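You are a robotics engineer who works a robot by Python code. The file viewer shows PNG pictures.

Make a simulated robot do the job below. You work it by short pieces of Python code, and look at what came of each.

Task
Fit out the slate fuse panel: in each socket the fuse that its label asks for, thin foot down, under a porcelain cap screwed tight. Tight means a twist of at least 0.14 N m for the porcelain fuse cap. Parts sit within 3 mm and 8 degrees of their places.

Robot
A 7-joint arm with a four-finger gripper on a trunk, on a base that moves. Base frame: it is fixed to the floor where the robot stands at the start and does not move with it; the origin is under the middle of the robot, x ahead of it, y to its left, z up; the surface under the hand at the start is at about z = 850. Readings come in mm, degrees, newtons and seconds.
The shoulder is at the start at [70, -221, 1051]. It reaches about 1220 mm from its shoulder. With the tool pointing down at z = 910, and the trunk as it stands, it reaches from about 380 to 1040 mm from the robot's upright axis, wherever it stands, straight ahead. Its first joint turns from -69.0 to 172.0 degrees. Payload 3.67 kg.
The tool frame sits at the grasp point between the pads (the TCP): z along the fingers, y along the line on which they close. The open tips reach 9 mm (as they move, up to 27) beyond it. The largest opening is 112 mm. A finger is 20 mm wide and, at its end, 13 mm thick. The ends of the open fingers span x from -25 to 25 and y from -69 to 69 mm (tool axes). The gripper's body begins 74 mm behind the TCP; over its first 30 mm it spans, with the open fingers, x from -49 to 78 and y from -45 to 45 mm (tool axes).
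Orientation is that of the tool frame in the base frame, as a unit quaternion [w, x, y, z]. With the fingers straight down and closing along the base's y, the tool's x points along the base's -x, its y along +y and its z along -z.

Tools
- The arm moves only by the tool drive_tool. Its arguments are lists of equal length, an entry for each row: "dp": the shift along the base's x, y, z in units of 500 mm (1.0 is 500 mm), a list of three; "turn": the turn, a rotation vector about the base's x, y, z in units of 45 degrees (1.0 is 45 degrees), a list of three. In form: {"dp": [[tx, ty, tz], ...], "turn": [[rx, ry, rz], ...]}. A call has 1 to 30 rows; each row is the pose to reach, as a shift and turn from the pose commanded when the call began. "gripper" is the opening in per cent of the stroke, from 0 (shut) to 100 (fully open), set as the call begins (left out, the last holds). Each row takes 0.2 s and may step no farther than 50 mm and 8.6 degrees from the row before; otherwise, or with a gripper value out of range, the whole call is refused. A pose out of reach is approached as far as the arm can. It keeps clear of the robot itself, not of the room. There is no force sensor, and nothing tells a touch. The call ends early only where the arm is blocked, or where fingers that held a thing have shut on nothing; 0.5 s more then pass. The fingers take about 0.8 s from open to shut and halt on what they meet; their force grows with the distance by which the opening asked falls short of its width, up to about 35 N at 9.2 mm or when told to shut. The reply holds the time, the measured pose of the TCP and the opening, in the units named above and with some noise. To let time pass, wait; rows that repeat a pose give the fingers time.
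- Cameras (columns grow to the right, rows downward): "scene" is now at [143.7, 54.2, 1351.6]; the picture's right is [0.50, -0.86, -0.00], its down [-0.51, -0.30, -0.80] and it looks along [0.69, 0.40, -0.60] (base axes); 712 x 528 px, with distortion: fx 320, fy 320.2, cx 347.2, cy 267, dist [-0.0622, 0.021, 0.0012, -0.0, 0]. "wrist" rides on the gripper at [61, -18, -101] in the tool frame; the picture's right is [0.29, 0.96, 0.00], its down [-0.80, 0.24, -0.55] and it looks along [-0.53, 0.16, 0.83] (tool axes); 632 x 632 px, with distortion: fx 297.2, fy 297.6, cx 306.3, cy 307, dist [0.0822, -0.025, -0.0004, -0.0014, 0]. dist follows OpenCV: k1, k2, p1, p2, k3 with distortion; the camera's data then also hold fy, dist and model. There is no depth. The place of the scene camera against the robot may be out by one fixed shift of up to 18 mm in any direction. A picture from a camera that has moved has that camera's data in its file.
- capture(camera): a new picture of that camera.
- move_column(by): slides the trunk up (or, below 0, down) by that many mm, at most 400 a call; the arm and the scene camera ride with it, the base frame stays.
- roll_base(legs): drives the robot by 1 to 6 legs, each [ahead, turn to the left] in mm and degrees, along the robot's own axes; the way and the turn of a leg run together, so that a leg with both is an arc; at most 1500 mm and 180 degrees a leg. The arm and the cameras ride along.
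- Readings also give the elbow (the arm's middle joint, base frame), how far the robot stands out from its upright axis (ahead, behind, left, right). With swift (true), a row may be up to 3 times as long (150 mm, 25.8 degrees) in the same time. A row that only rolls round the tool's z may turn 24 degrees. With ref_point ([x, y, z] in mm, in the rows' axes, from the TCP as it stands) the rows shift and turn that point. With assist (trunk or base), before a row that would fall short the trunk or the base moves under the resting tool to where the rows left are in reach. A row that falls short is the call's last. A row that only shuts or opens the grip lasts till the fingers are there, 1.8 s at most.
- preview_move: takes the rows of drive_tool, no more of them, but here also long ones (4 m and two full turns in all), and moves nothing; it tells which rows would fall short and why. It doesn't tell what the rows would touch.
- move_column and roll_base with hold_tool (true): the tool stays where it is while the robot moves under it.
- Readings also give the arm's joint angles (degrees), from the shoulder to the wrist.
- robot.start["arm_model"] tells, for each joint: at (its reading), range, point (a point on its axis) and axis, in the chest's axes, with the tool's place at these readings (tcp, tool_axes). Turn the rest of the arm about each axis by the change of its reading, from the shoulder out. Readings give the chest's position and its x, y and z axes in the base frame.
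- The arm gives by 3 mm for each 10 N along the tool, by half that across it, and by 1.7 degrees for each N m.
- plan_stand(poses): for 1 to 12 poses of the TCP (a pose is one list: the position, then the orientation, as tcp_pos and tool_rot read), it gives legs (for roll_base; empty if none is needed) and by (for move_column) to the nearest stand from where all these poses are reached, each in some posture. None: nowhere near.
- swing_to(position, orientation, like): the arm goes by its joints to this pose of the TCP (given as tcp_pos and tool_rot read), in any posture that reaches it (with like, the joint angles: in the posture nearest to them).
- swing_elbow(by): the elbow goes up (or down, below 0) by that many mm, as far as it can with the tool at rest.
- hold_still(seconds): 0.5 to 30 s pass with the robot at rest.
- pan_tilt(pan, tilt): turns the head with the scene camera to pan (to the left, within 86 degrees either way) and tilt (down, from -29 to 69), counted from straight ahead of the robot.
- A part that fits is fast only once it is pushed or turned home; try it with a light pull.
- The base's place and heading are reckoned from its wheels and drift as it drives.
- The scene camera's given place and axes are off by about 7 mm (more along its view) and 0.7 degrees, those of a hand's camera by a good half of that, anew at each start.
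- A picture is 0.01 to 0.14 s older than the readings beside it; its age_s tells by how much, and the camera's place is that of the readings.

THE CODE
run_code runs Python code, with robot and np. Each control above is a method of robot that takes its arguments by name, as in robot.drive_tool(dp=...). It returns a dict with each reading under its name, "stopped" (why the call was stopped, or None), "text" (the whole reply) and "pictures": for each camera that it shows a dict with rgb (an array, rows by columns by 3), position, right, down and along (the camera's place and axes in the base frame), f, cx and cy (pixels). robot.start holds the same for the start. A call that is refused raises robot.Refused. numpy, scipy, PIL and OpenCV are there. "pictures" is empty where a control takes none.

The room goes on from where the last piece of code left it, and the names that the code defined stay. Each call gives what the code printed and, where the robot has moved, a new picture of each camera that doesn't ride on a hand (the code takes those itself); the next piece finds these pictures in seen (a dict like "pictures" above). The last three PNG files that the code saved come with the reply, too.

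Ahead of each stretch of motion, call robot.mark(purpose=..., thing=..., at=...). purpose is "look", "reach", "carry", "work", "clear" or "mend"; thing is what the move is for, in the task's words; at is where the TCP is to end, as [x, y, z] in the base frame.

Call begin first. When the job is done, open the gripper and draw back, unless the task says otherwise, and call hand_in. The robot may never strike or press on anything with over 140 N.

Request:
begin()

```text
The code runs in /workdir/runs/start0.
clock: 0.0
tcp_pos: [615.2, -6.9, 1171.8]
tool_rot: [0.001, 0.0, 1.0, 0.0]
grip_width: 112.0
joint angles: [169.2, -1.8, 23.0, 103.2, -2.9, -66.1, 24.1]
elbow: [202.3, -192.2, 1552.2]
trunk travel left (down, up): [-499.0, 341.0]
robot x, y, heading: [-1.7, -1.9, -0.1]
stands out: [678.0, 280.0, 300.0, 300.0]
chest position: [-1.5, 0.1, 1050.0]
chest axes: [[1.0, 0.0, -0.0001], [0.0, 1.0, 0.0002], [0.0001, -0.0002, 1.0]]
head pan, tilt: [30.2, 36.5]
at 0 s; pictures: scene
```

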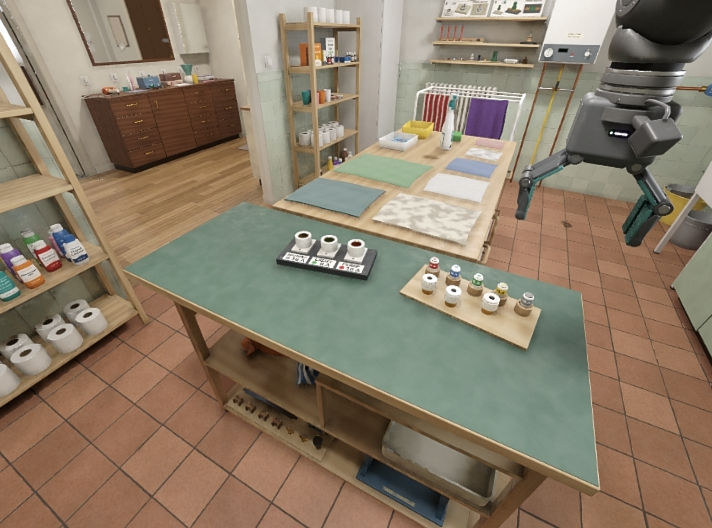

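```python
from PIL import Image
import cv2, json
print({k:v for k,v in robot.start.items() if k not in('pictures','text')})
s=robot.start['pictures']['scene']
print({k:v for k,v in s.items() if k!='rgb'})
def crop(p,box,sc,name):
    im=Image.fromarray(p['rgb']).crop(box); im=im.resize((im.width*sc,im.height*sc),Image.LANCZOS); im.save(name)
crop(s,(260,210,560,360),5,'a.png')
w=robot.capture(camera='wrist')['pictures']['wrist']
print({k:v for k,v in w.items() if k!='rgb'})
crop(w,(0,0,632,632),2,'w.png')
```

```text
{'stopped': None, 'clock': 0.0, 'tcp_pos': [615.2, -6.9, 1171.8], 'tool_rot': [0.001, 0.0, 1.0, 0.0], 'grip_width': 112.0, 'joint angles': [169.2, -1.8, 23.0, 103.2, -2.9, -66.1, 24.1], 'elbow': [202.3, -192.2, 1552.2], 'trunk travel left (down, up)': [-499.0, 341.0], 'robot x, y, heading': [-1.7, -1.9, -0.1], 'stands out': [678.0, 280.0, 300.0, 300.0], 'chest position': [-1.5, 0.1, 1050.0], 'chest axes': [[1.0, 0.0, -0.0001], [0.0, 1.0, 0.0002], [0.0001, -0.0002, 1.0]], 'head pan, tilt': [30.2, 36.5], 'arm_model': {'at': [169.15, -1.79, 23.05, 103.25, -2.89, -66.06, 24.13], 'range': [[-66.0, 170.0], [-23.0, 147.0], [-147.0, 147.0], [2.0, 144.0], [-164.0, 164.0], [-115.0, 115.0], [-172.0, 172.0]], 'point': [[69.9, -136.0, 0.1], [69.9, -221.3, 0.1], [99.2, -216.4, 153.3], [200.6, -190.7, 503.8], [343.0, -128.9, 475.0], [615.3, -6.9, 342.7], [615.4, -7.0, 287.7]], 'axis': [[0.0, -1.0, 0.0002], [0.9822, 0.0, -0.1881], [0.188, 0.0313, 0.9817], [-0.3899, 0.9197, 0.0453], [0.8344, 0.3737, -0.4052], [0.409, -0.9125, 0.0008], [0.0009, -0.0005, -1.0]], 'slides': [False, False, False, False, False, False, False], 'tcp': [615.5, -7.0, 121.2], 'tool_axes': [[-1.0, -0.0003, -0.0009], [-0.0003, 1.0, -0.0005], [0.0009, -0.0005, -1.0]]}}
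{'position': array([ 143.7,   54.2, 1351.6]), 'right': array([ 5.029e-01, -8.643e-01, -2.000e-04]), 'down': array([-0.5147, -0.2993, -0.8034]), 'along': array([ 0.6944,  0.4041, -0.5954]), 'f': 320.0, 'cx': 347.2, 'cy': 267.0, 'fy': 320.2, 'dist': array([-0.0622,  0.021 ,  0.0012, -0.    ,  0.    ]), 'model': 'radial', 'age_s': 0.035}
{'position': array([ 553.9,  -27.2, 1273. ]), 'right': array([-2.888e-01,  9.574e-01,  5.000e-04]), 'down': array([0.7973, 0.2401, 0.5538]), 'along': array([ 0.5301,  0.1604, -0.8327]), 'f': 297.2, 'cx': 306.3, 'cy': 307.0, 'fy': 297.6, 'dist': array([ 0.0822, -0.025 , -0.0004, -0.0014,  0.    ]), 'model': 'radial', 'age_s': 0.051}
at 0 s; pictures: a.png, w.png
```

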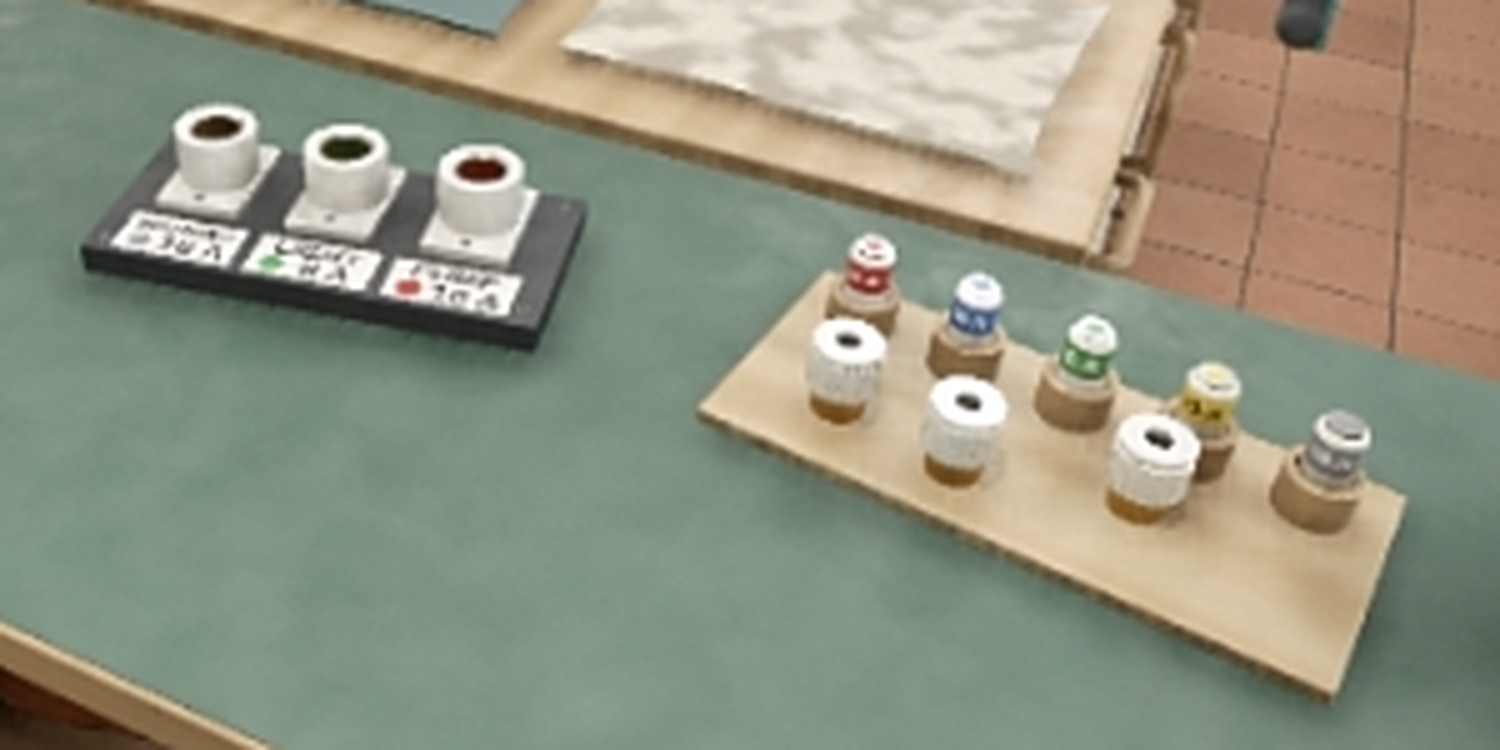

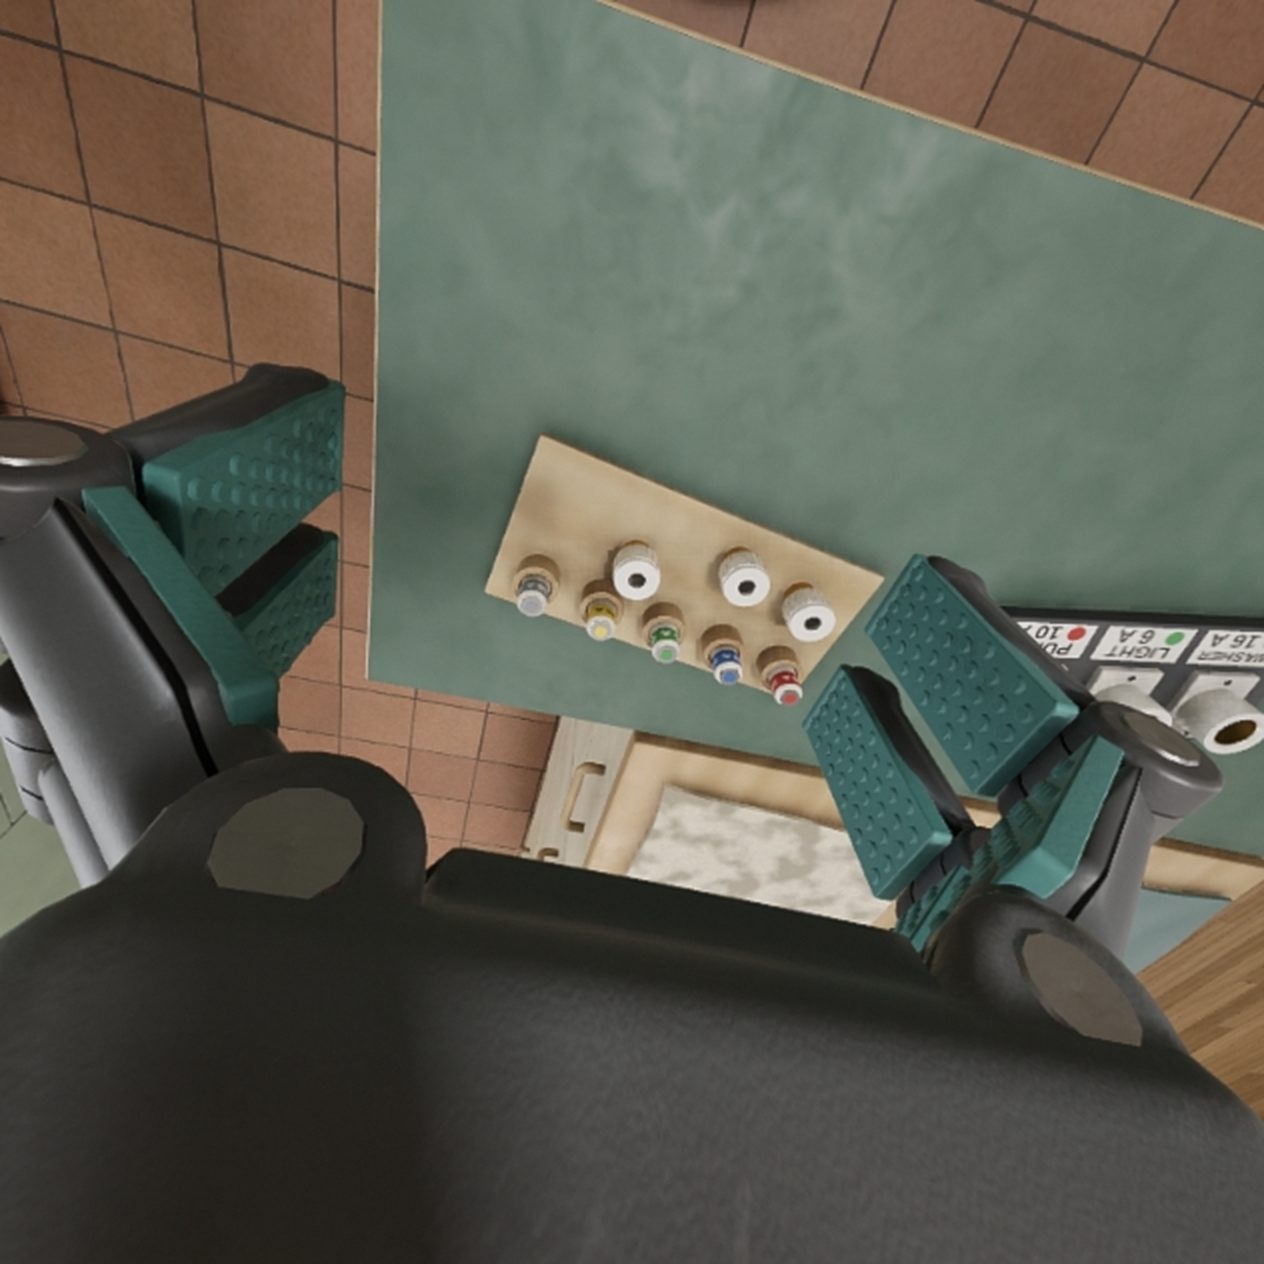

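```python
from scipy.spatial.transform import Rotation as Rot
def K(p): return np.array([[p['f'],0,p['cx']],[0,p['fy'],p['cy']],[0,0,1.]])
def Rc(p): return np.array([p['right'],p['down'],p['along']]).T
def ray(p,u,v):
    x=cv2.undistortPointsIter(np.array([[[u,v]]],float),K(p),np.array(p['dist']),None,None,(3,100,1e-9))[0,0]
    d=Rc(p)@np.array([x[0],x[1],1]); return np.array(p['position'],float),d/np.linalg.norm(d)
def onz(p,u,v,z):
    o,d=ray(p,u,v); return o+d*(z-o[2])/d[2]
def proj(p,X):
    X=np.atleast_2d(X).astype(float); Xc=(X-p['position'])@Rc(p)
    return cv2.projectPoints(Xc,np.zeros(3),np.zeros(3),K(p),np.array(p['dist']))[0][:,0]
def tri(obs):
    A=np.zeros((3,3));b=np.zeros(3);rs=[ray(*o) for o in obs]
    for o,d in rs:
        M=np.eye(3)-np.outer(d,d);A+=M;b+=M@o
    X=np.linalg.solve(A,b); return X,[round(float(np.linalg.norm(np.cross(X-o,d))),1) for o,d in rs]
np.set_printoptions(precision=2,suppress=True)
from PIL import ImageDraw
def zoom(p,box,sc,name,step=10,pts=None):
    im=Image.fromarray(p['rgb']).crop(box); im=im.resize((im.width*sc,im.height*sc),Image.BICUBIC)
    d=ImageDraw.Draw(im)
    for u in range((box[0]//step+1)*step,box[2],step):
        x=(u-box[0]+.5)*sc; d.line([x,0,x,8],fill='yellow'); d.text((x+2,8),str(u),fill='yellow')
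    for v in range((box[1]//step+1)*step,box[3],step):
        y=(v-box[1]+.5)*sc; d.line([0,y,8,y],fill='yellow'); d.text((10,y-5),str(v),fill='yellow')
    if pts is not None:
        for u,v in pts:
            x=(u-box[0]+.5)*sc;y=(v-box[1]+.5)*sc; d.ellipse([x-1,y-1,x+1,y+1],fill='magenta')
    im.save(name)
def avg(cam,n=6):
    ps=[robot.capture(camera=cam)['pictures'][cam] for i in range(n)]
    p=dict(ps[0]); p['rgb']=np.mean([q['rgb'] for q in ps],0).round().astype(np.uint8)
    for k in('position','right','down','along'): p[k]=np.mean([q[k] for q in ps],0)
    return p
s0=avg('scene',3); w0=avg('wrist',3)
zoom(s0,(395,245,550,355),9,'a.png'); zoom(w0,(235,210,450,365),7,'w.png'); zoom(s0,(270,220,385,285),12,'b.png')
print(w0['position'])
```

```text
[ 553.9  -27.2 1273. ]
at 0 s; pictures: a.png, w.png, b.png
```

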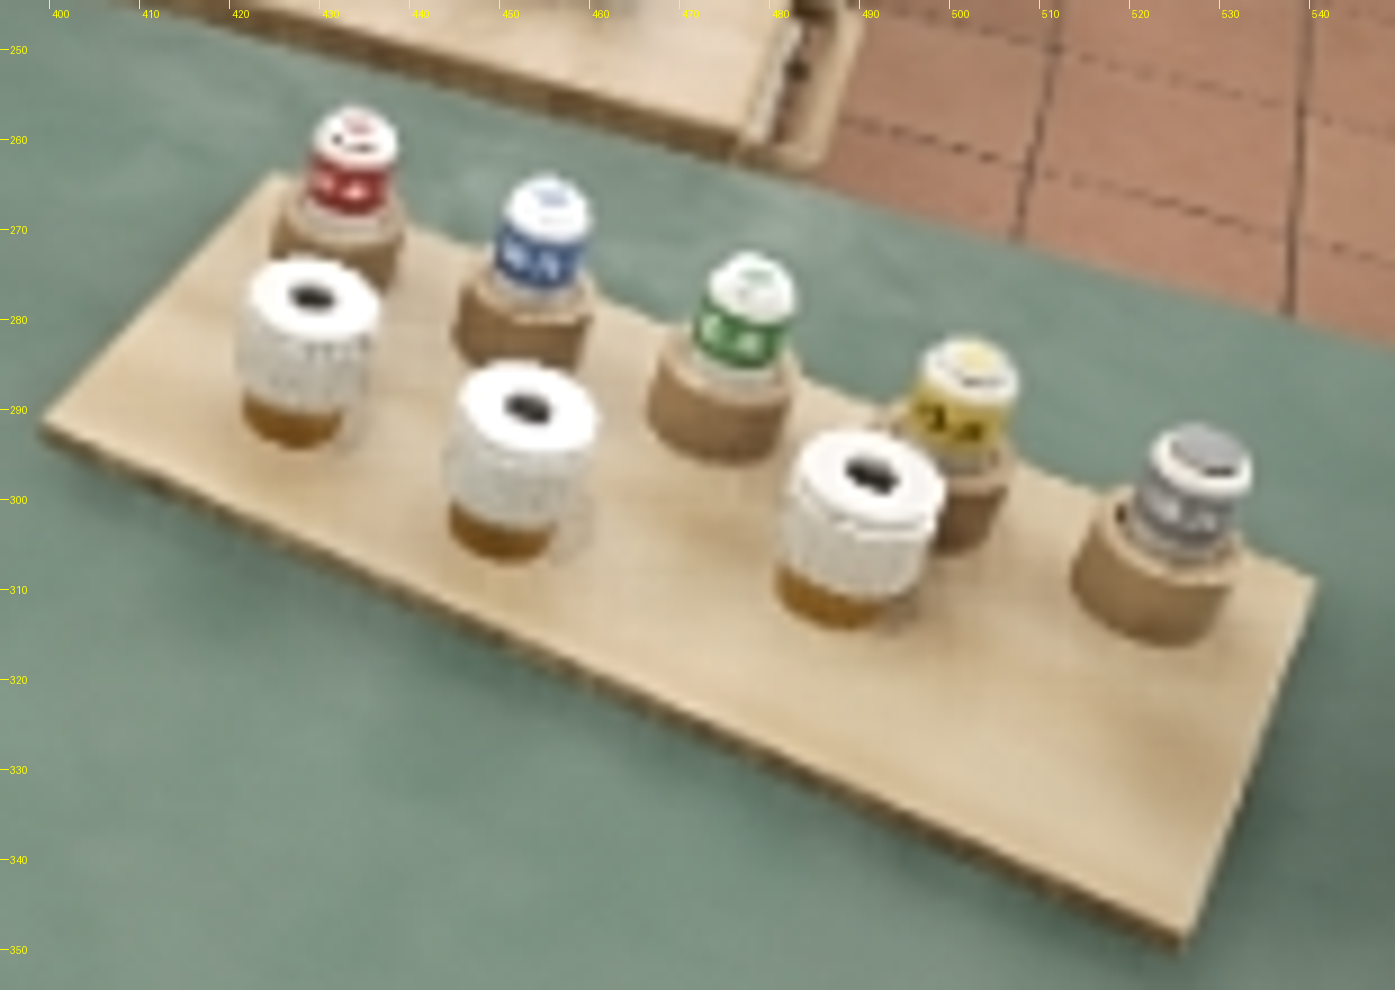

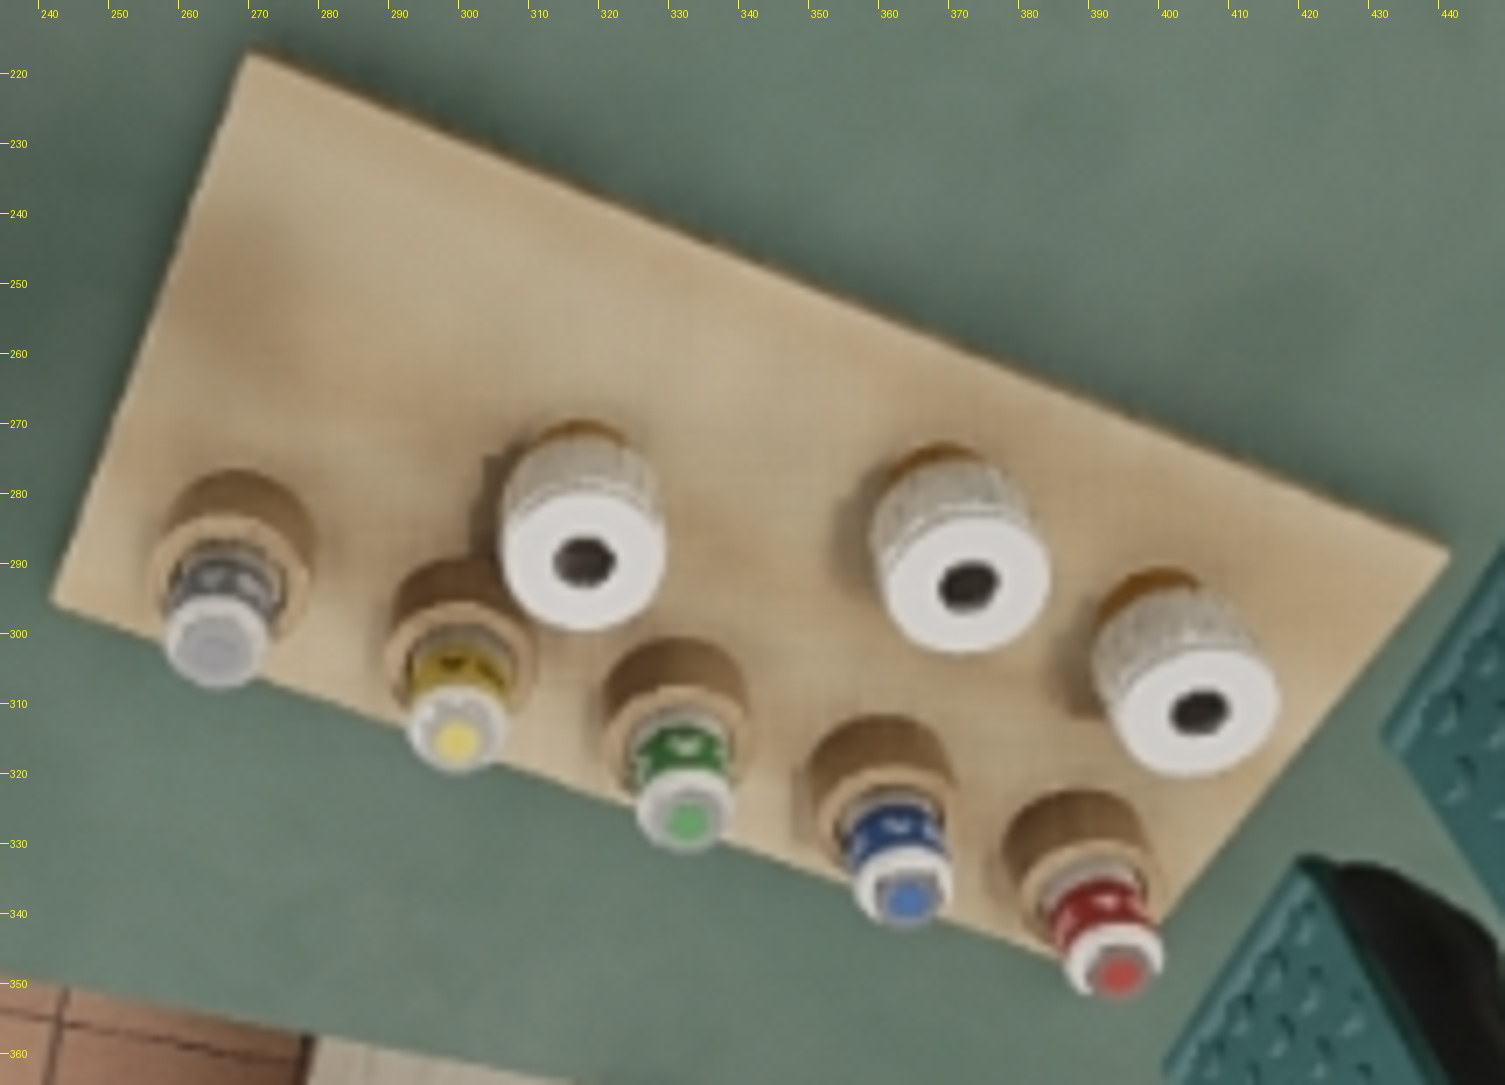

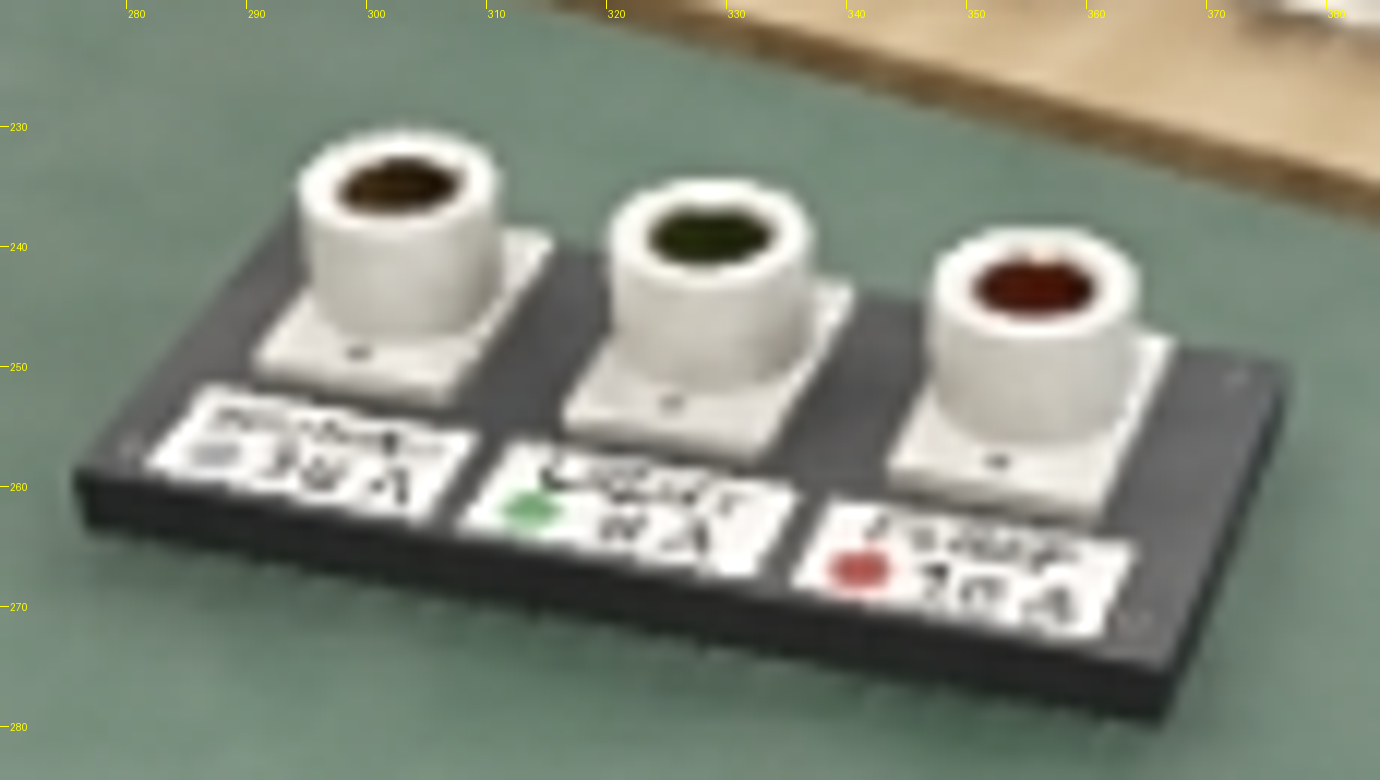

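```python
def Z(box,sc): return lambda x,y:(box[0]+x/sc-.5,box[1]+y/sc-.5)
A=Z((395,245),9);W=Z((235,210),7);B=Z((270,220),12)
obs={'red':[(s0,*A(357,127)),(w0,*W(1118,975))],'blue':[(s0,*A(551,197)),(w0,*W(907,901))],'green':[(s0,*A(755,275)),(w0,*W(688,822))],
'yellow':[(s0,*A(974,358)),(w0,*W(457,741))],'grey':[(s0,*A(1207,449)),(w0,*W(214,651))],
'capA':[(s0,*A(312,297)),(w0,*W(1199,712))],'capB':[(s0,*A(528,408)),(w0,*W(969,586))],'capC':[(s0,*A(871,475)),(w0,*W(584,561))],
'b1':[(s0,*A(40,420)),(w0,*W(1451,555))],'b2':[(s0,*A(1187,935)),(w0,*W(248,52))],'b3':[(s0,*A(1317,580)),(w0,*W(50,600))],
'sGrey':[(s0,*B(399,186)),(w0,1236/2-.5,732/2-.5)],'dotG':[(s0,*B(528,510)),(w0,1175/2-.5,638/2-.5)],'dotR':[(s0,*B(859,569)),(w0,1076/2-.5,633/2-.5)]}
for k,o in obs.items(): print(k,*tri(o))
for k,uv in dict(sGrey=(399,186),sGreen=(711,236),sRed=(1034,288)).items(): print(k,onz(s0,*B(*uv),905))
for uv in [(85,526),(1162,724)]: print(onz(s0,*B(*uv),850))
```

```text
red [825.65 201.32 895.37] [8.2, 8.2]
blue [820.24 145.53 894.76] [8.2, 8.2]
green [815.75  90.05 892.1 ] [8.2, 8.2]
yellow [812.46  33.71 888.57] [8.2, 8.2]
grey [808.52 -23.6  884.39] [8.0, 8.0]
capA [758.56 190.84 884.53] [8.2, 8.2]
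capB [744.57 129.59 882.22] [8.4, 8.4]
capC [765.41  48.59 878.42] [8.3, 8.3]
b1 [724.48 249.91 842.07] [8.6, 8.6]
b2 [696.29 -47.   830.47] [7.8, 7.8]
b3 [842.15 -64.31 830.05] [8.3, 8.3]
sGrey [749.15 552.35 898.92] [7.9, 7.9]
dotG [701.24 485.85 860.01] [8.3, 8.3]
dotR [719.61 411.13 859.3 ] [8.0, 8.0]
sGrey [730.01 535.06 905.  ]
sGreen [747.26 462.16 905.  ]
sRed [764.4 389.9 905. ]
[647.82 566.74 850.  ]
[706.23 326.26 850.  ]
at 0 s; pictures: none, as the robot has not moved
```

```python
for uv in [(125,270),(598,488),(582,293),(245,202)]: print('table',onz(s0,*uv,850))
for uv in [(300,0),(631,114),(183,340)]: print('table w',onz(w0,*uv,850))
print('base?',onz(w0,365,2,300),onz(w0,365,2,100))
for k in ['red','blue','green','yellow','grey']: print(k,onz(*obs[k][1],908))
for k in ['capA','capB','capC']: print(k,onz(*obs[k][1],898))
for k in ['b1','b2','b3']: print(k,onz(*obs[k][1],856))
print(onz(*obs['sGrey'][1],908))
def quat(yaw):
    q=(Rot.from_euler('z',yaw,degrees=True)*Rot.from_quat([0,1,0,0])).as_quat(); return [q[3],q[0],q[1],q[2]]
poses=[[795,-24,915]+quat(0),[740,540,915]+quat(15),[740,540,1000]+quat(15),[765,390,915]+quat(15)]
print(robot.plan_stand(poses=poses)['text'])
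```

```text
table [419.43 901.48 850.  ]
table [ 458.21 -167.51  850.  ]
table [ 925.22 -153.09  850.  ]
table [886.71 920.92 850.  ]
table w [479.14 -55.53 850.  ]
table w [462.56 334.17 850.  ]
table w [ 956.57 -139.18  850.  ]
base? [342.69  49.39 300.  ] [299.28  65.13 100.  ]
red [822.77 202.39 908.  ]
blue [816.56 147.63 908.  ]
green [809.77  92.88 908.  ]
yellow [803.51  38.09 908.  ]
grey [796.06 -16.68 908.  ]
capA [756.41 191.93 898.  ]
capB [741.28 131.54 898.  ]
capC [758.67  52.51 898.  ]
b1 [723.54 250.39 856.  ]
b2 [689.97 -38.73 856.  ]
b3 [827.73 -54.69 856.  ]
[750.19 552.14 908.  ]
legs: [[0.0, 56.3], [270.4, 0.0], [0.0, -56.3]]
by: 0.0
at 0 s; pictures: scene
```

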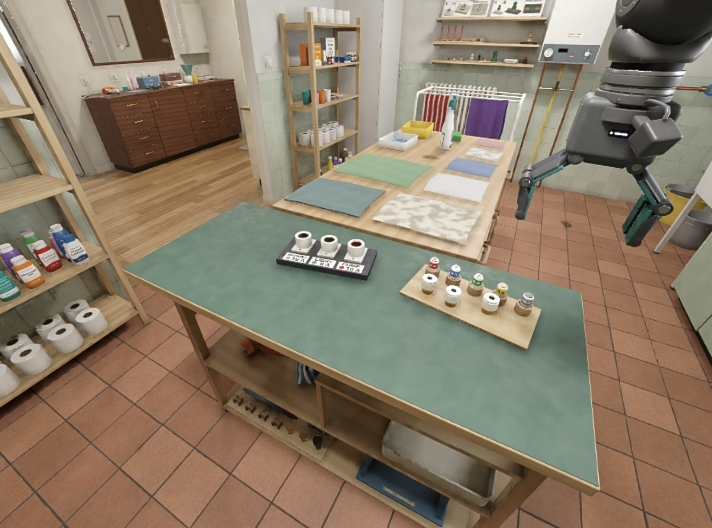

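```python
p0=np.array(robot.start['tcp_pos'])
for ang in [0,25,35]:
    Rz=Rot.from_euler('z',-ang,degrees=True)
    T=[([823,202,930],0),([775,405,930],15),([796,-17,930],0),([750,552,1000],15),([750,552,925],15)]
    r=robot.preview_move(dp=[list((Rz.apply(t)-p0)/500) for t,y in T],turn=[[0,0,(y-ang)/45] for t,y in T])
    print(ang,r['text'])
```

```text
0 would fall short: row 4, 5 (row 4: the arm would meet the robot's body; short by 132.0 mm and 3.0 degrees; no clear posture reaches the last pose from here; with assist the robot looks for a place from which the rows are in reach)
25 every row is in reach
35 every row is in reach
at 0 s; pictures: scene
```

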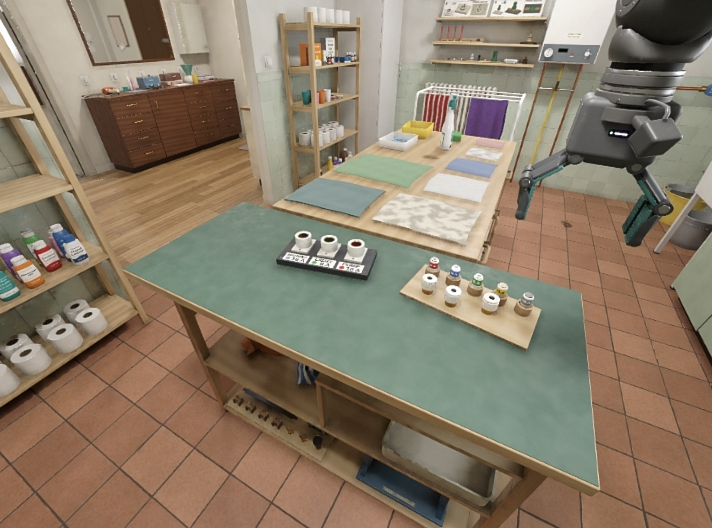

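```python
robot.mark(purpose='reach',thing='fuses and slate fuse panel',at=[508,347,1172])
r=robot.roll_base(legs=[[0,35]]); print(r['text'])
r=robot.pan_tilt(pan=-10,tilt=36); print(r['text'])
w1=avg('wrist',3); s1=avg('scene',3)
zoom(w1,(0,0,632,632),2,'w.png',50)
```

```text
clock: 2.2
tcp_pos: [506.0, 352.6, 1171.0]
tool_rot: [0.0, -0.306, 0.952, 0.001]
grip_width: 112.0
joint angles: [169.2, -1.8, 23.0, 103.3, -2.9, -66.0, 24.1]
elbow: [274.3, -38.1, 1556.5]
trunk travel left (down, up): [-499.0, 341.0]
robot x, y, heading: [3.5, -1.6, 35.8]
stands out: [678.0, 280.0, 300.0, 300.0]
chest position: [-1.3, -0.1, 1050.0]
chest axes: [[0.8125, 0.5829, 0.0], [-0.5829, 0.8125, 0.0005], [0.0003, -0.0004, 1.0]]
head pan, tilt: [30.2, 36.5]
clock: 3.6
tcp_pos: [506.2, 352.5, 1170.9]
tool_rot: [0.0, -0.305, 0.952, 0.0]
grip_width: 112.0
joint angles: [169.1, -1.8, 23.0, 103.3, -2.9, -66.0, 24.1]
elbow: [273.0, -39.8, 1552.5]
trunk travel left (down, up): [-499.0, 341.0]
robot x, y, heading: [3.5, -1.6, 35.7]
stands out: [678.0, 280.0, 300.0, 300.0]
chest position: [-1.4, 0.2, 1050.0]
chest axes: [[0.8132, 0.582, -0.0001], [-0.582, 0.8132, 0.0002], [0.0002, -0.0001, 1.0]]
head pan, tilt: [-10.0, 36.0]
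at 4 s; pictures: scene, w.png
```

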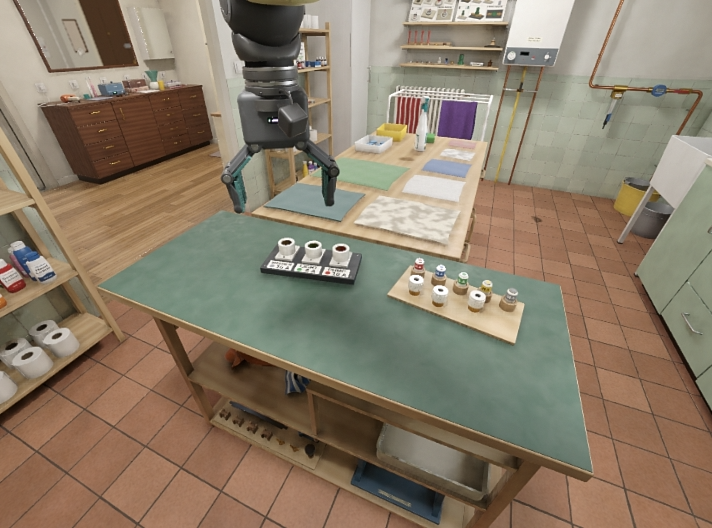

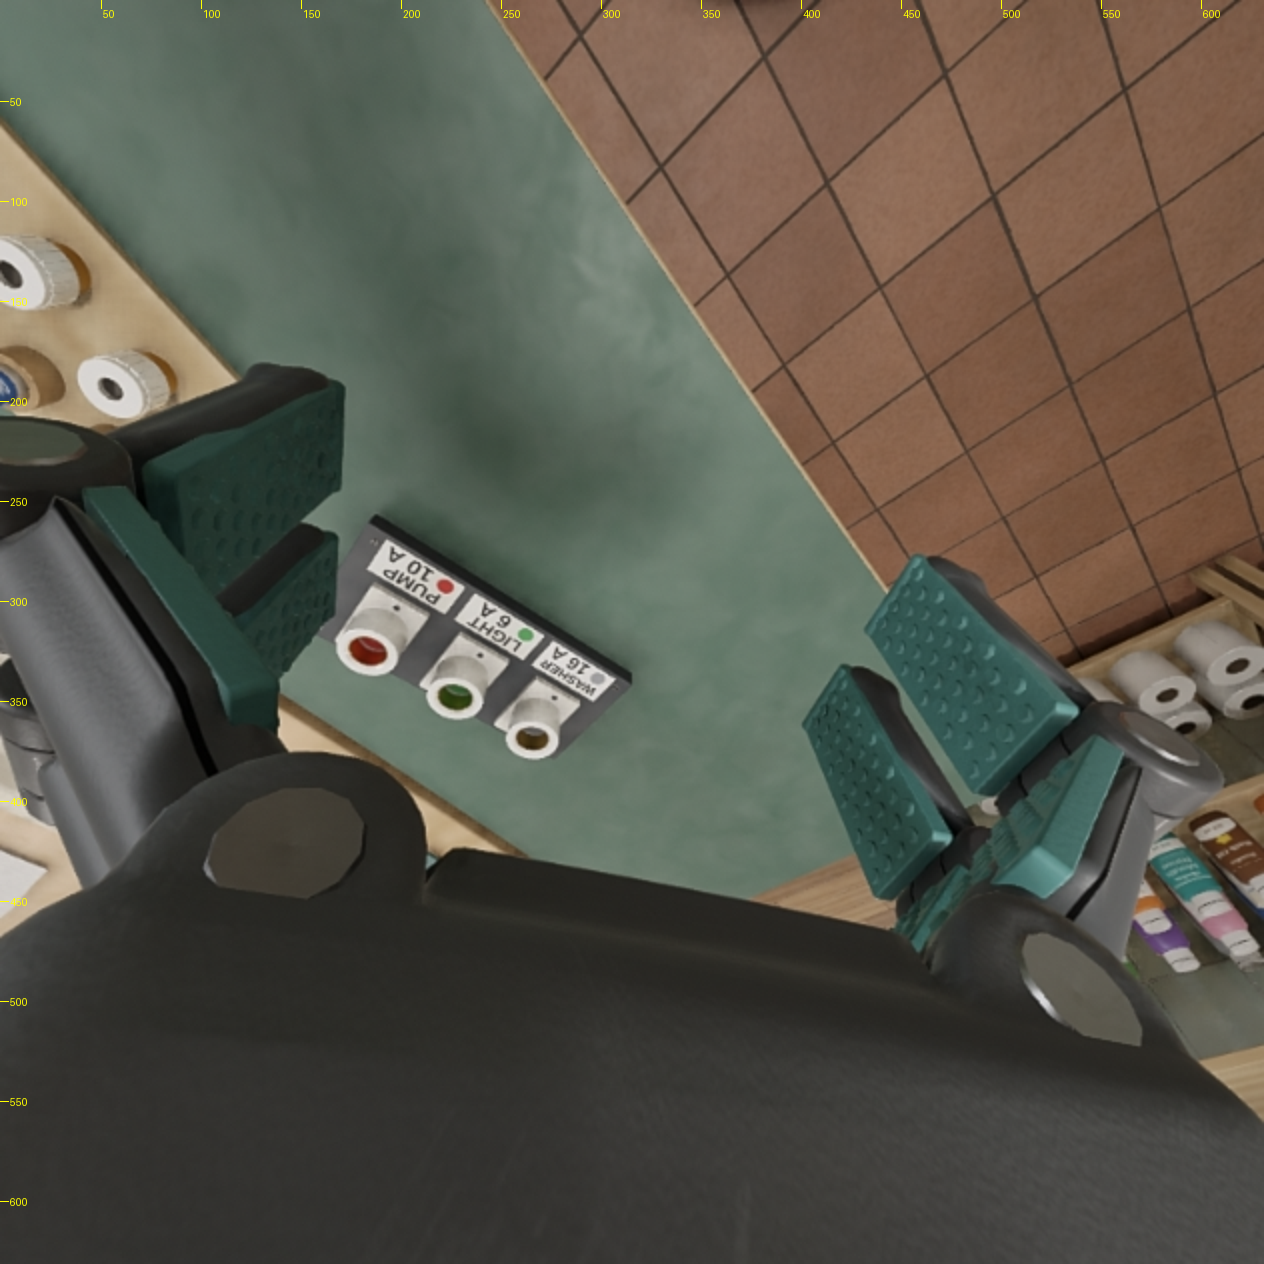

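```python
zoom(w0,(60,170,200,350),7,'a.png'); zoom(w1,(390,265,550,460),7,'b.png'); zoom(w1,(150,250,325,390),8,'w.png')
r=robot.capture(camera='wrist'); print(r['text']); print(r.keys())
```

```text
taken
dict_keys(['stopped', 'text', 'taken', 'pictures'])
at 4 s; pictures: a.png, b.png, w.png
```

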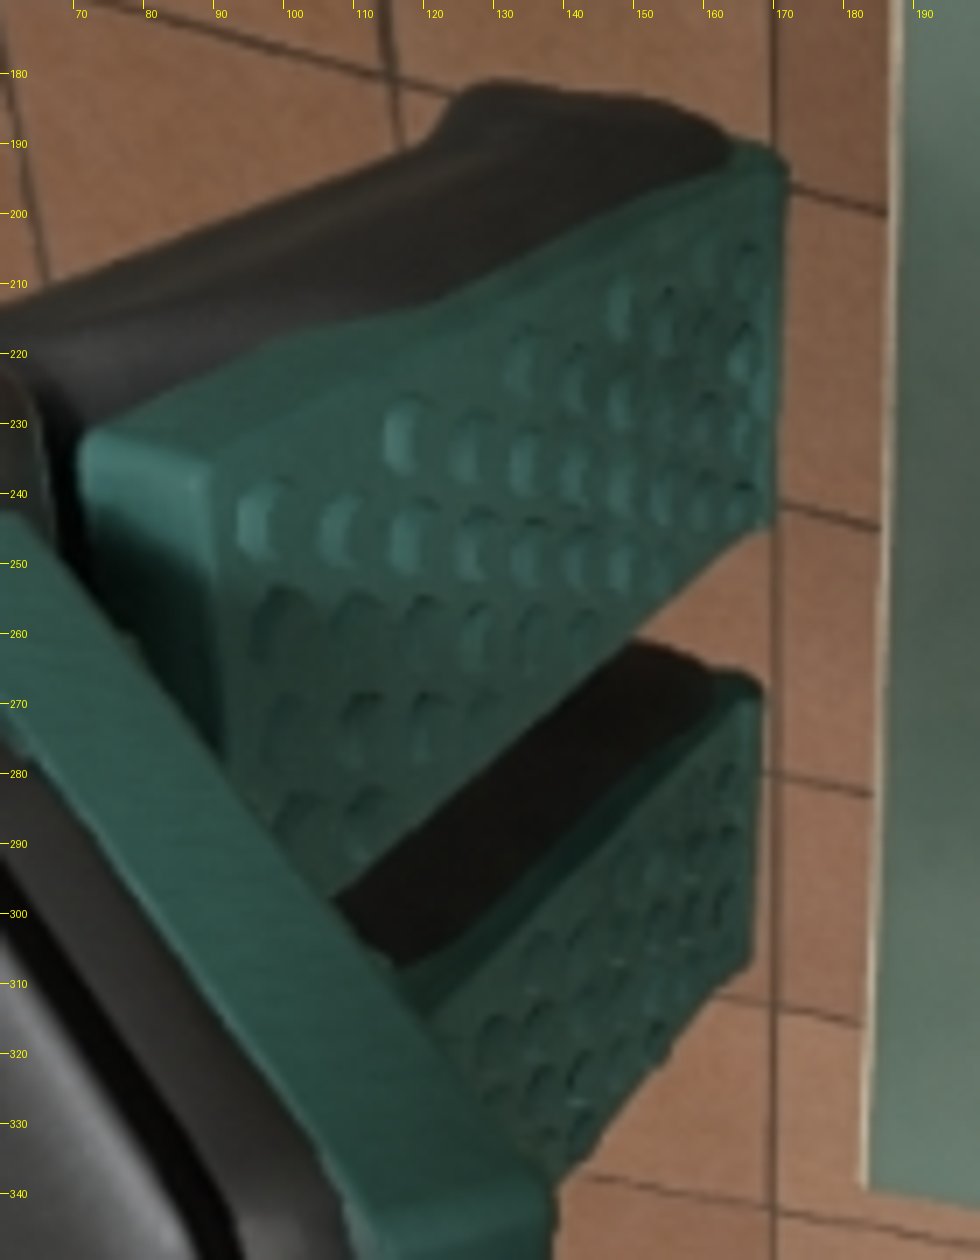

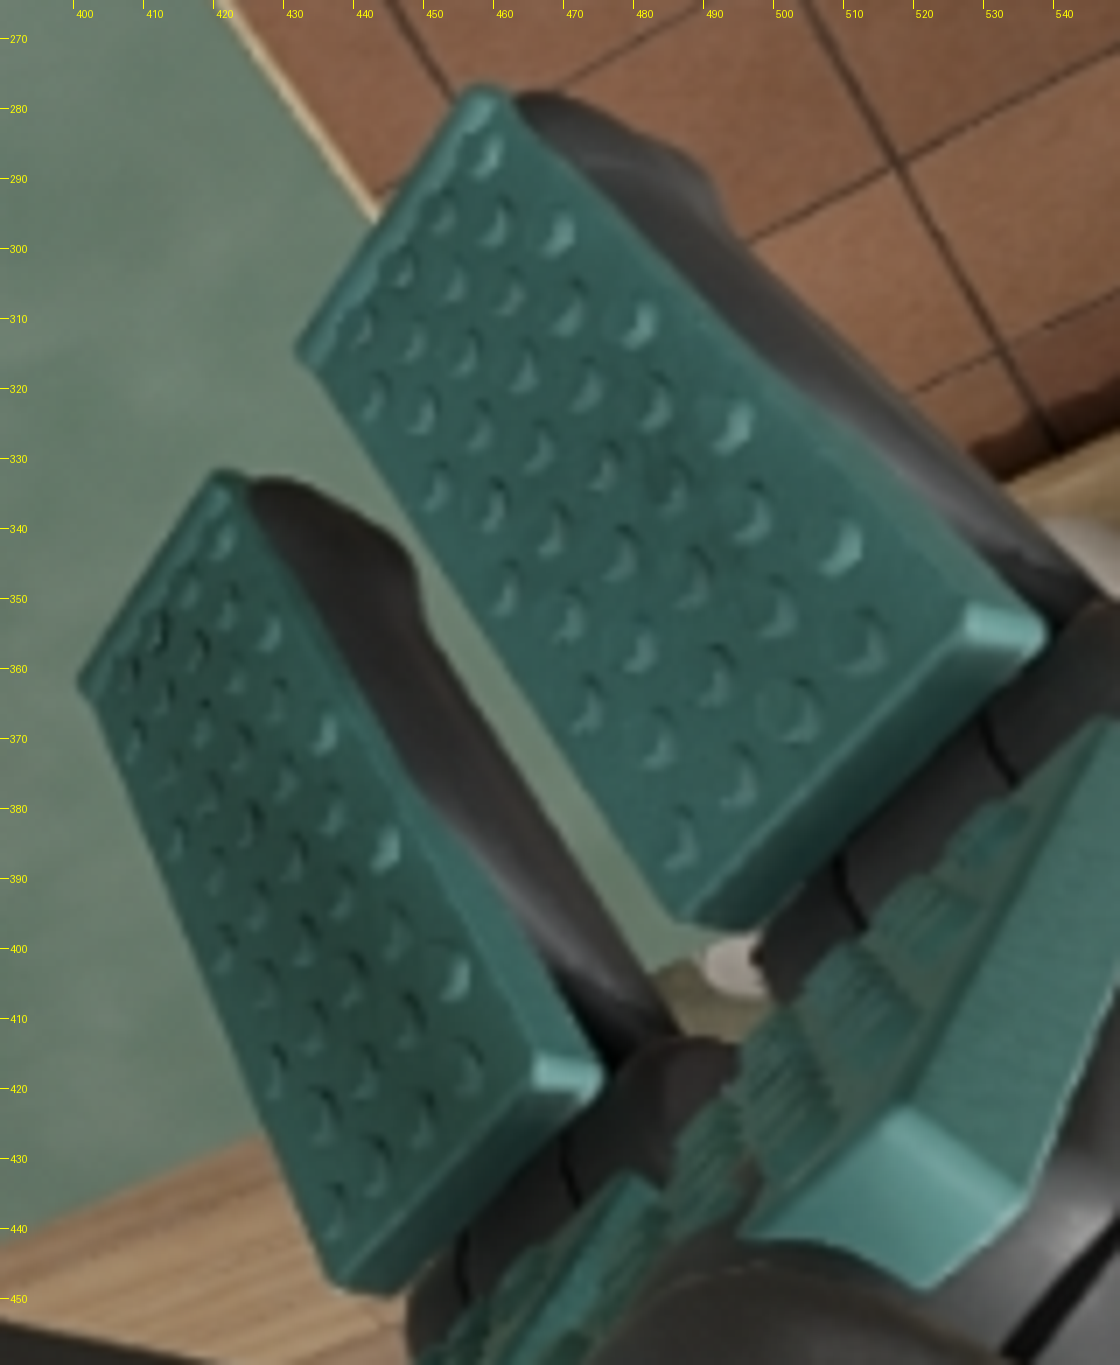

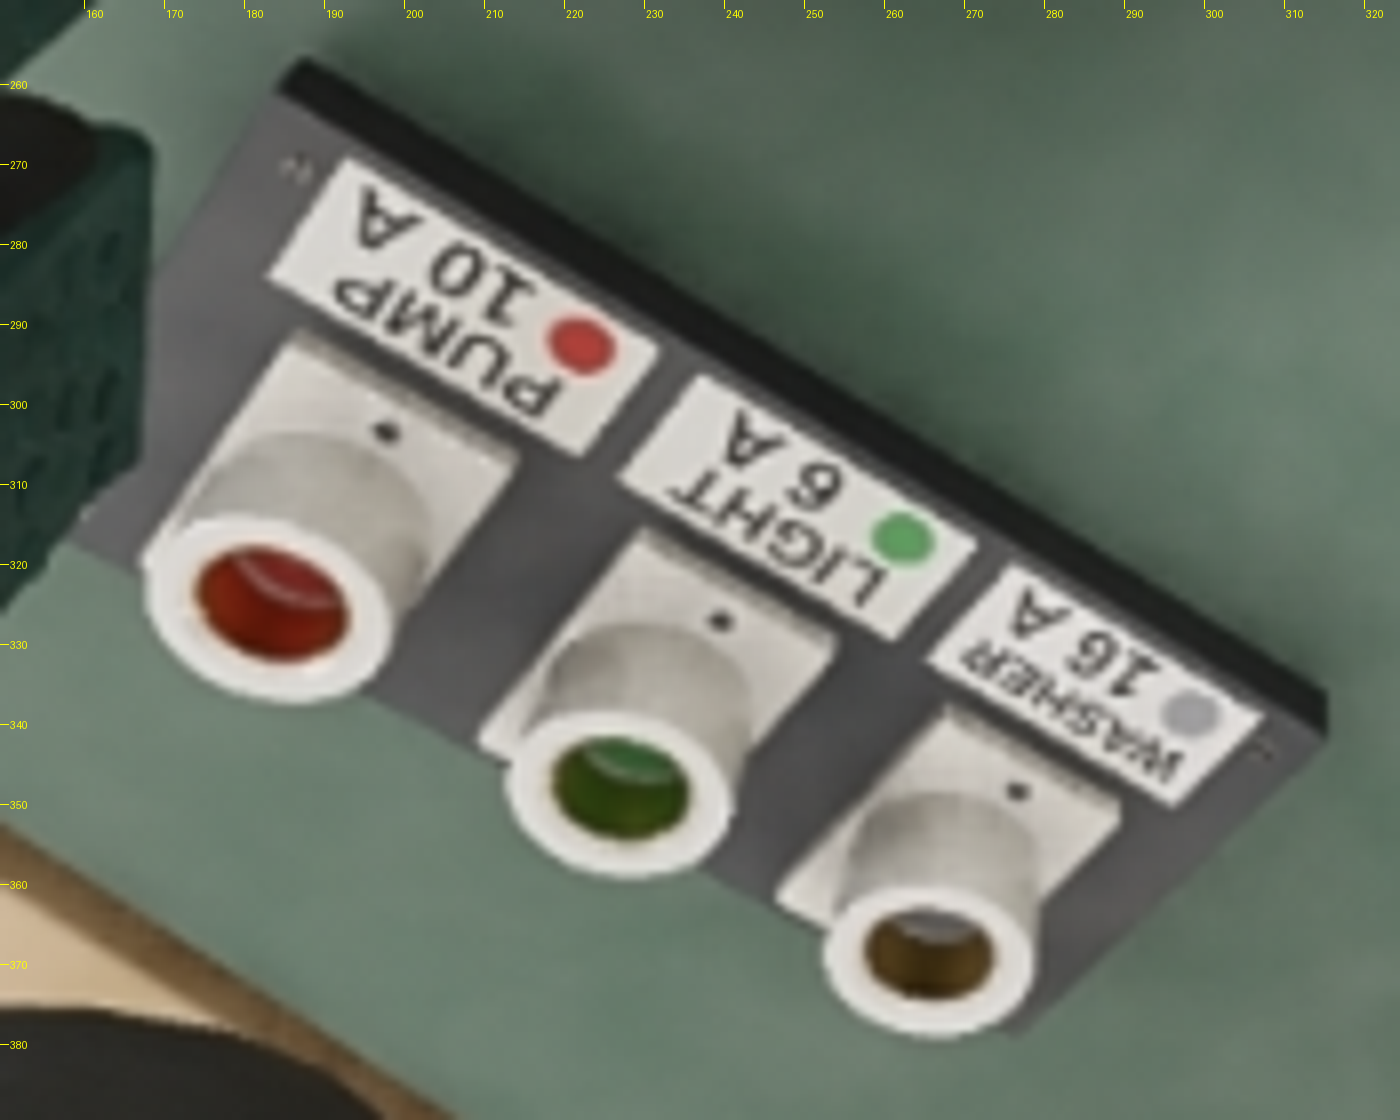

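```python
from scipy.optimize import least_squares
def Rq(q): return Rot.from_quat([q[1],q[2],q[3],q[0]]).as_matrix()
R0=Rq(robot.start['tool_rot']); R1=Rq([0.0,-0.305,0.952,0.0])
print(R0.T@(w0['position']-p0), R1.T@(w1['position']-[506.2,352.5,1170.9]))
np.set_printoptions(precision=4);print(R0.T@Rc(w0),R1.T@Rc(w1));np.set_printoptions(precision=2)
tc=np.array([61.,-18,-101]); 
Rtc=Rot.from_matrix([R0.T@Rc(w0),R1.T@Rc(w1)]).mean().as_matrix()
def toolcam(dt=np.zeros(3),dr=np.zeros(3)):
    p=dict(w0); R=Rot.from_rotvec(dr,degrees=True).as_matrix()@Rtc
    p['position']=tc+dt; p['right'],p['down'],p['along']=R.T; return p
A=Z((60,170),7);B=Z((390,265),7);W=Z((150,250),8)
fp=[((25,-56,9),A(790,165)),((5,-56,9),A(775,528)),((-5,-56,9),A(764,686)),((-25,-56,9),A(750,966)),
((25,56,9),B(472,86)),((5,56,9),B(292,353)),((-5,56,9),B(215,470)),((-25,56,9),B(75,683))]
for X,uv in fp: print(X,proj(toolcam(),X)[0]-uv, onz(toolcam(),*uv,9))
f=lambda x:np.r_[(proj(toolcam(x[:3],x[3:]),[a for a,b in fp])-[b for a,b in fp]).ravel(),x[3:]/0.4]
o=least_squares(f,np.zeros(6));print(o.x,o.fun)
for k,uv in dict(dotR=W(581,346),dotG=W(902,539),sGrey=W(929,953),capA=(111/2-.5,388/2-.5),capB=(10/2-.5,273/2-.5)).items():
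    print(k,*tri([obs[k][1],(w1,*uv)]))
```

```text
[  61.1   -20.3  -101.32] [  62.95  -19.32 -100.8 ]
[[ 0.2888 -0.7984 -0.5284]
 [ 0.9574  0.2401  0.1604]
 [-0.0011 -0.5522  0.8338]] [[ 0.2889 -0.7968 -0.5307]
 [ 0.9573  0.2401  0.1609]
 [-0.0008 -0.5545  0.8322]]
(25, -56, 9) [-3.13 -6.83] [ 23.04 -54.93   9.  ]
(5, -56, 9) [-2.76 -4.78] [  3.34 -54.95   9.  ]
(-5, -56, 9) [-2.12 -4.22] [ -6.66 -55.14   9.  ]
(-25, -56, 9) [-2.02 -3.76] [-26.77 -55.1    9.  ]
(25, 56, 9) [-1.77 -5.39] [23.05 58.04  9.  ]
(5, 56, 9) [-1.75 -4.41] [ 3.09 57.94  9.  ]
(-5, 56, 9) [-1.92 -3.95] [-6.82 57.95  9.  ]
(-25, 56, 9) [-1.64 -3.74] [-27.06  57.9    9.  ]
[ 1.57 -1.19  0.91  0.07 -0.09 -0.04] [-0.11 -0.95 -0.08  0.28  0.42  0.5   0.27  0.4   0.04 -0.41 -0.09  0.04
 -0.32  0.28 -0.17  0.11  0.18 -0.23 -0.1 ]
dotR [719.57 411.57 868.39] [1.2, 1.2]
dotG [700.61 483.57 870.68] [1.5, 1.5]
sGrey [748.59 551.35 906.9 ] [2.0, 2.0]
capA [757.32 193.96 893.08] [1.6, 1.6]
capB [742.5  133.41 891.86] [1.7, 1.7]
at 4 s; pictures: none, as the robot has not moved
```

```python
HE=o.x.copy()
RD=Rot.from_quat([0,1,0,0])
def yaw_of(q):
    return (Rot.from_matrix(Rq(q))*RD.inv()).as_euler('zyx',degrees=True)
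cmd=dict(p=np.array([506.1,352.5,1171.0]),yaw=35.6)
last=None; LOG=[]
def send(P,Y,grip=None,show=True):
    global last
    P=np.array(P,float);Y=np.array(Y,float)
    kw=dict(dp=((P-cmd['p'])/500).tolist(),turn=[[0,0,float((y-cmd['yaw'])/45)] for y in Y])
    if grip is not None: kw['gripper']=float(grip/112*100)
    r=robot.drive_tool(**kw); last=r
    cmd['p']=P[-1].copy();cmd['yaw']=float(Y[-1]); LOG.append((cmd['p'].copy(),cmd['yaw'],r['tcp_pos'],r['tool_rot'],r['joint angles']))
    if show: print('t',r['clock'],'stop',r['stopped'],'cmd',cmd['p'],round(cmd['yaw'],1),'tcp',r['tcp_pos'],'ypr',yaw_of(r['tool_rot']),'grip',r['grip_width'],'j',r['joint angles'])
    return r
def path(pts,yaw=None,v=42,w=7.5,rad=35,nmin=2,yfrac=(0,1)):
    pts=[cmd['p']]+[np.array(p,float) for p in pts]
    if yaw is None: yaw=cmd['yaw']
    D=[pts[0]]
    for a,b,c in zip(pts,pts[1:],pts[2:]):
        ra=min(rad,np.linalg.norm(a-b)*.5);rc=min(rad,np.linalg.norm(c-b)*.5)
        u=b+(a-b)/np.linalg.norm(a-b)*ra; x=b+(c-b)/np.linalg.norm(c-b)*rc
        D+=[(1-t)**2*u+2*t*(1-t)*b+t*t*x for t in np.linspace(0,1,12)]
    D.append(pts[-1]);D=np.array(D);S=np.r_[0,np.cumsum(np.linalg.norm(np.diff(D,axis=0),axis=1)+1e-9)]
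    for n in range(nmin,31):
        t=(np.arange(n)+.5)/n; vel=np.minimum(1,np.minimum(t,1-t)/.25); s=np.cumsum(vel)/vel.sum()
        P=np.array([np.interp(s*S[-1],S,D[:,i]) for i in range(3)]).T
        sy=np.clip((s-yfrac[0])/(yfrac[1]-yfrac[0]),0,1)
        Y=cmd['yaw']+(yaw-cmd['yaw'])*sy
        if np.diff(np.r_[0,s]).max()*S[-1]<=v and np.abs(np.diff(np.r_[cmd['yaw'],Y])).max()<=w: return P,Y
    raise ValueError('too long')
def go(pts,yaw=None,grip=None,**k): return send(*path(pts,yaw,**k),grip)
PICS={}
def snap(name,n=3):
    p=avg('wrist',n); p['tcp']=np.array(last['tcp_pos']);p['q']=last['tool_rot'];p['cmd']=(cmd['p'].copy(),cmd['yaw']);p['grip']=last['grip_width'];PICS[name]=p
    Rt=Rc(p)@Rtc.T
    print(name,'tcp from cam',p['position']-Rt@tc,'ypr',(Rot.from_matrix(Rt)*RD.inv()).as_euler('zyx',degrees=True))
    return p
def tpose(p):
    Rt=Rot.from_matrix(Rc(p)@Rtc.T).as_matrix(); return p['position']-Rt@tc,Rt
def cal(p,he=None):
    he=HE if he is None else he
    t,Rt=tpose(p);q=dict(p);c=toolcam(he[:3],he[3:]); q['position']=t+Rt@c['position'];q['right'],q['down'],q['along']=(Rt@Rc(c)).T;return q
PICS['w0']=w0;PICS['w1']=w1
for k,uv in dict(dotR=W(581,346),dotG=W(902,539),sGrey=W(929,953),capA=(111/2-.5,388/2-.5),capB=(10/2-.5,273/2-.5)).items():
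    print(k,*tri([(cal(w0),*obs[k][1][1:]),(cal(w1),*uv)]))
robot.mark(purpose='reach',thing='red 10 A fuse',at=[824,204,918])
go([[824,204,985]],yaw=0,grip=44)
p=snap('r1');zoom(p,(0,0,632,632),2,'w.png',50)
print(last['pictures'].keys())
```

```text
dotR [718.67 409.47 868.27] [0.4, 0.4]
dotG [699.7  481.35 870.46] [0.8, 0.8]
sGrey [747.39 548.93 906.81] [1.2, 1.2]
capA [756.49 192.3  893.1 ] [0.9, 0.9]
capB [741.76 131.83 891.84] [1.0, 1.0]
t 7.2 stop None cmd [824. 204. 985.] 0.0 tcp [822.6, 204.1, 984.8] ypr [ 0.23 -0.12 -0.23] grip 44.0 j [147.1, 6.7, -3.2, 93.4, -5.1, -53.3, 32.0]
r1 tcp from cam [821.93 202.09 985.18] ypr [ 0.18 -0.22 -0.17]
dict_keys([])
at 7 s; pictures: scene, w.png
```

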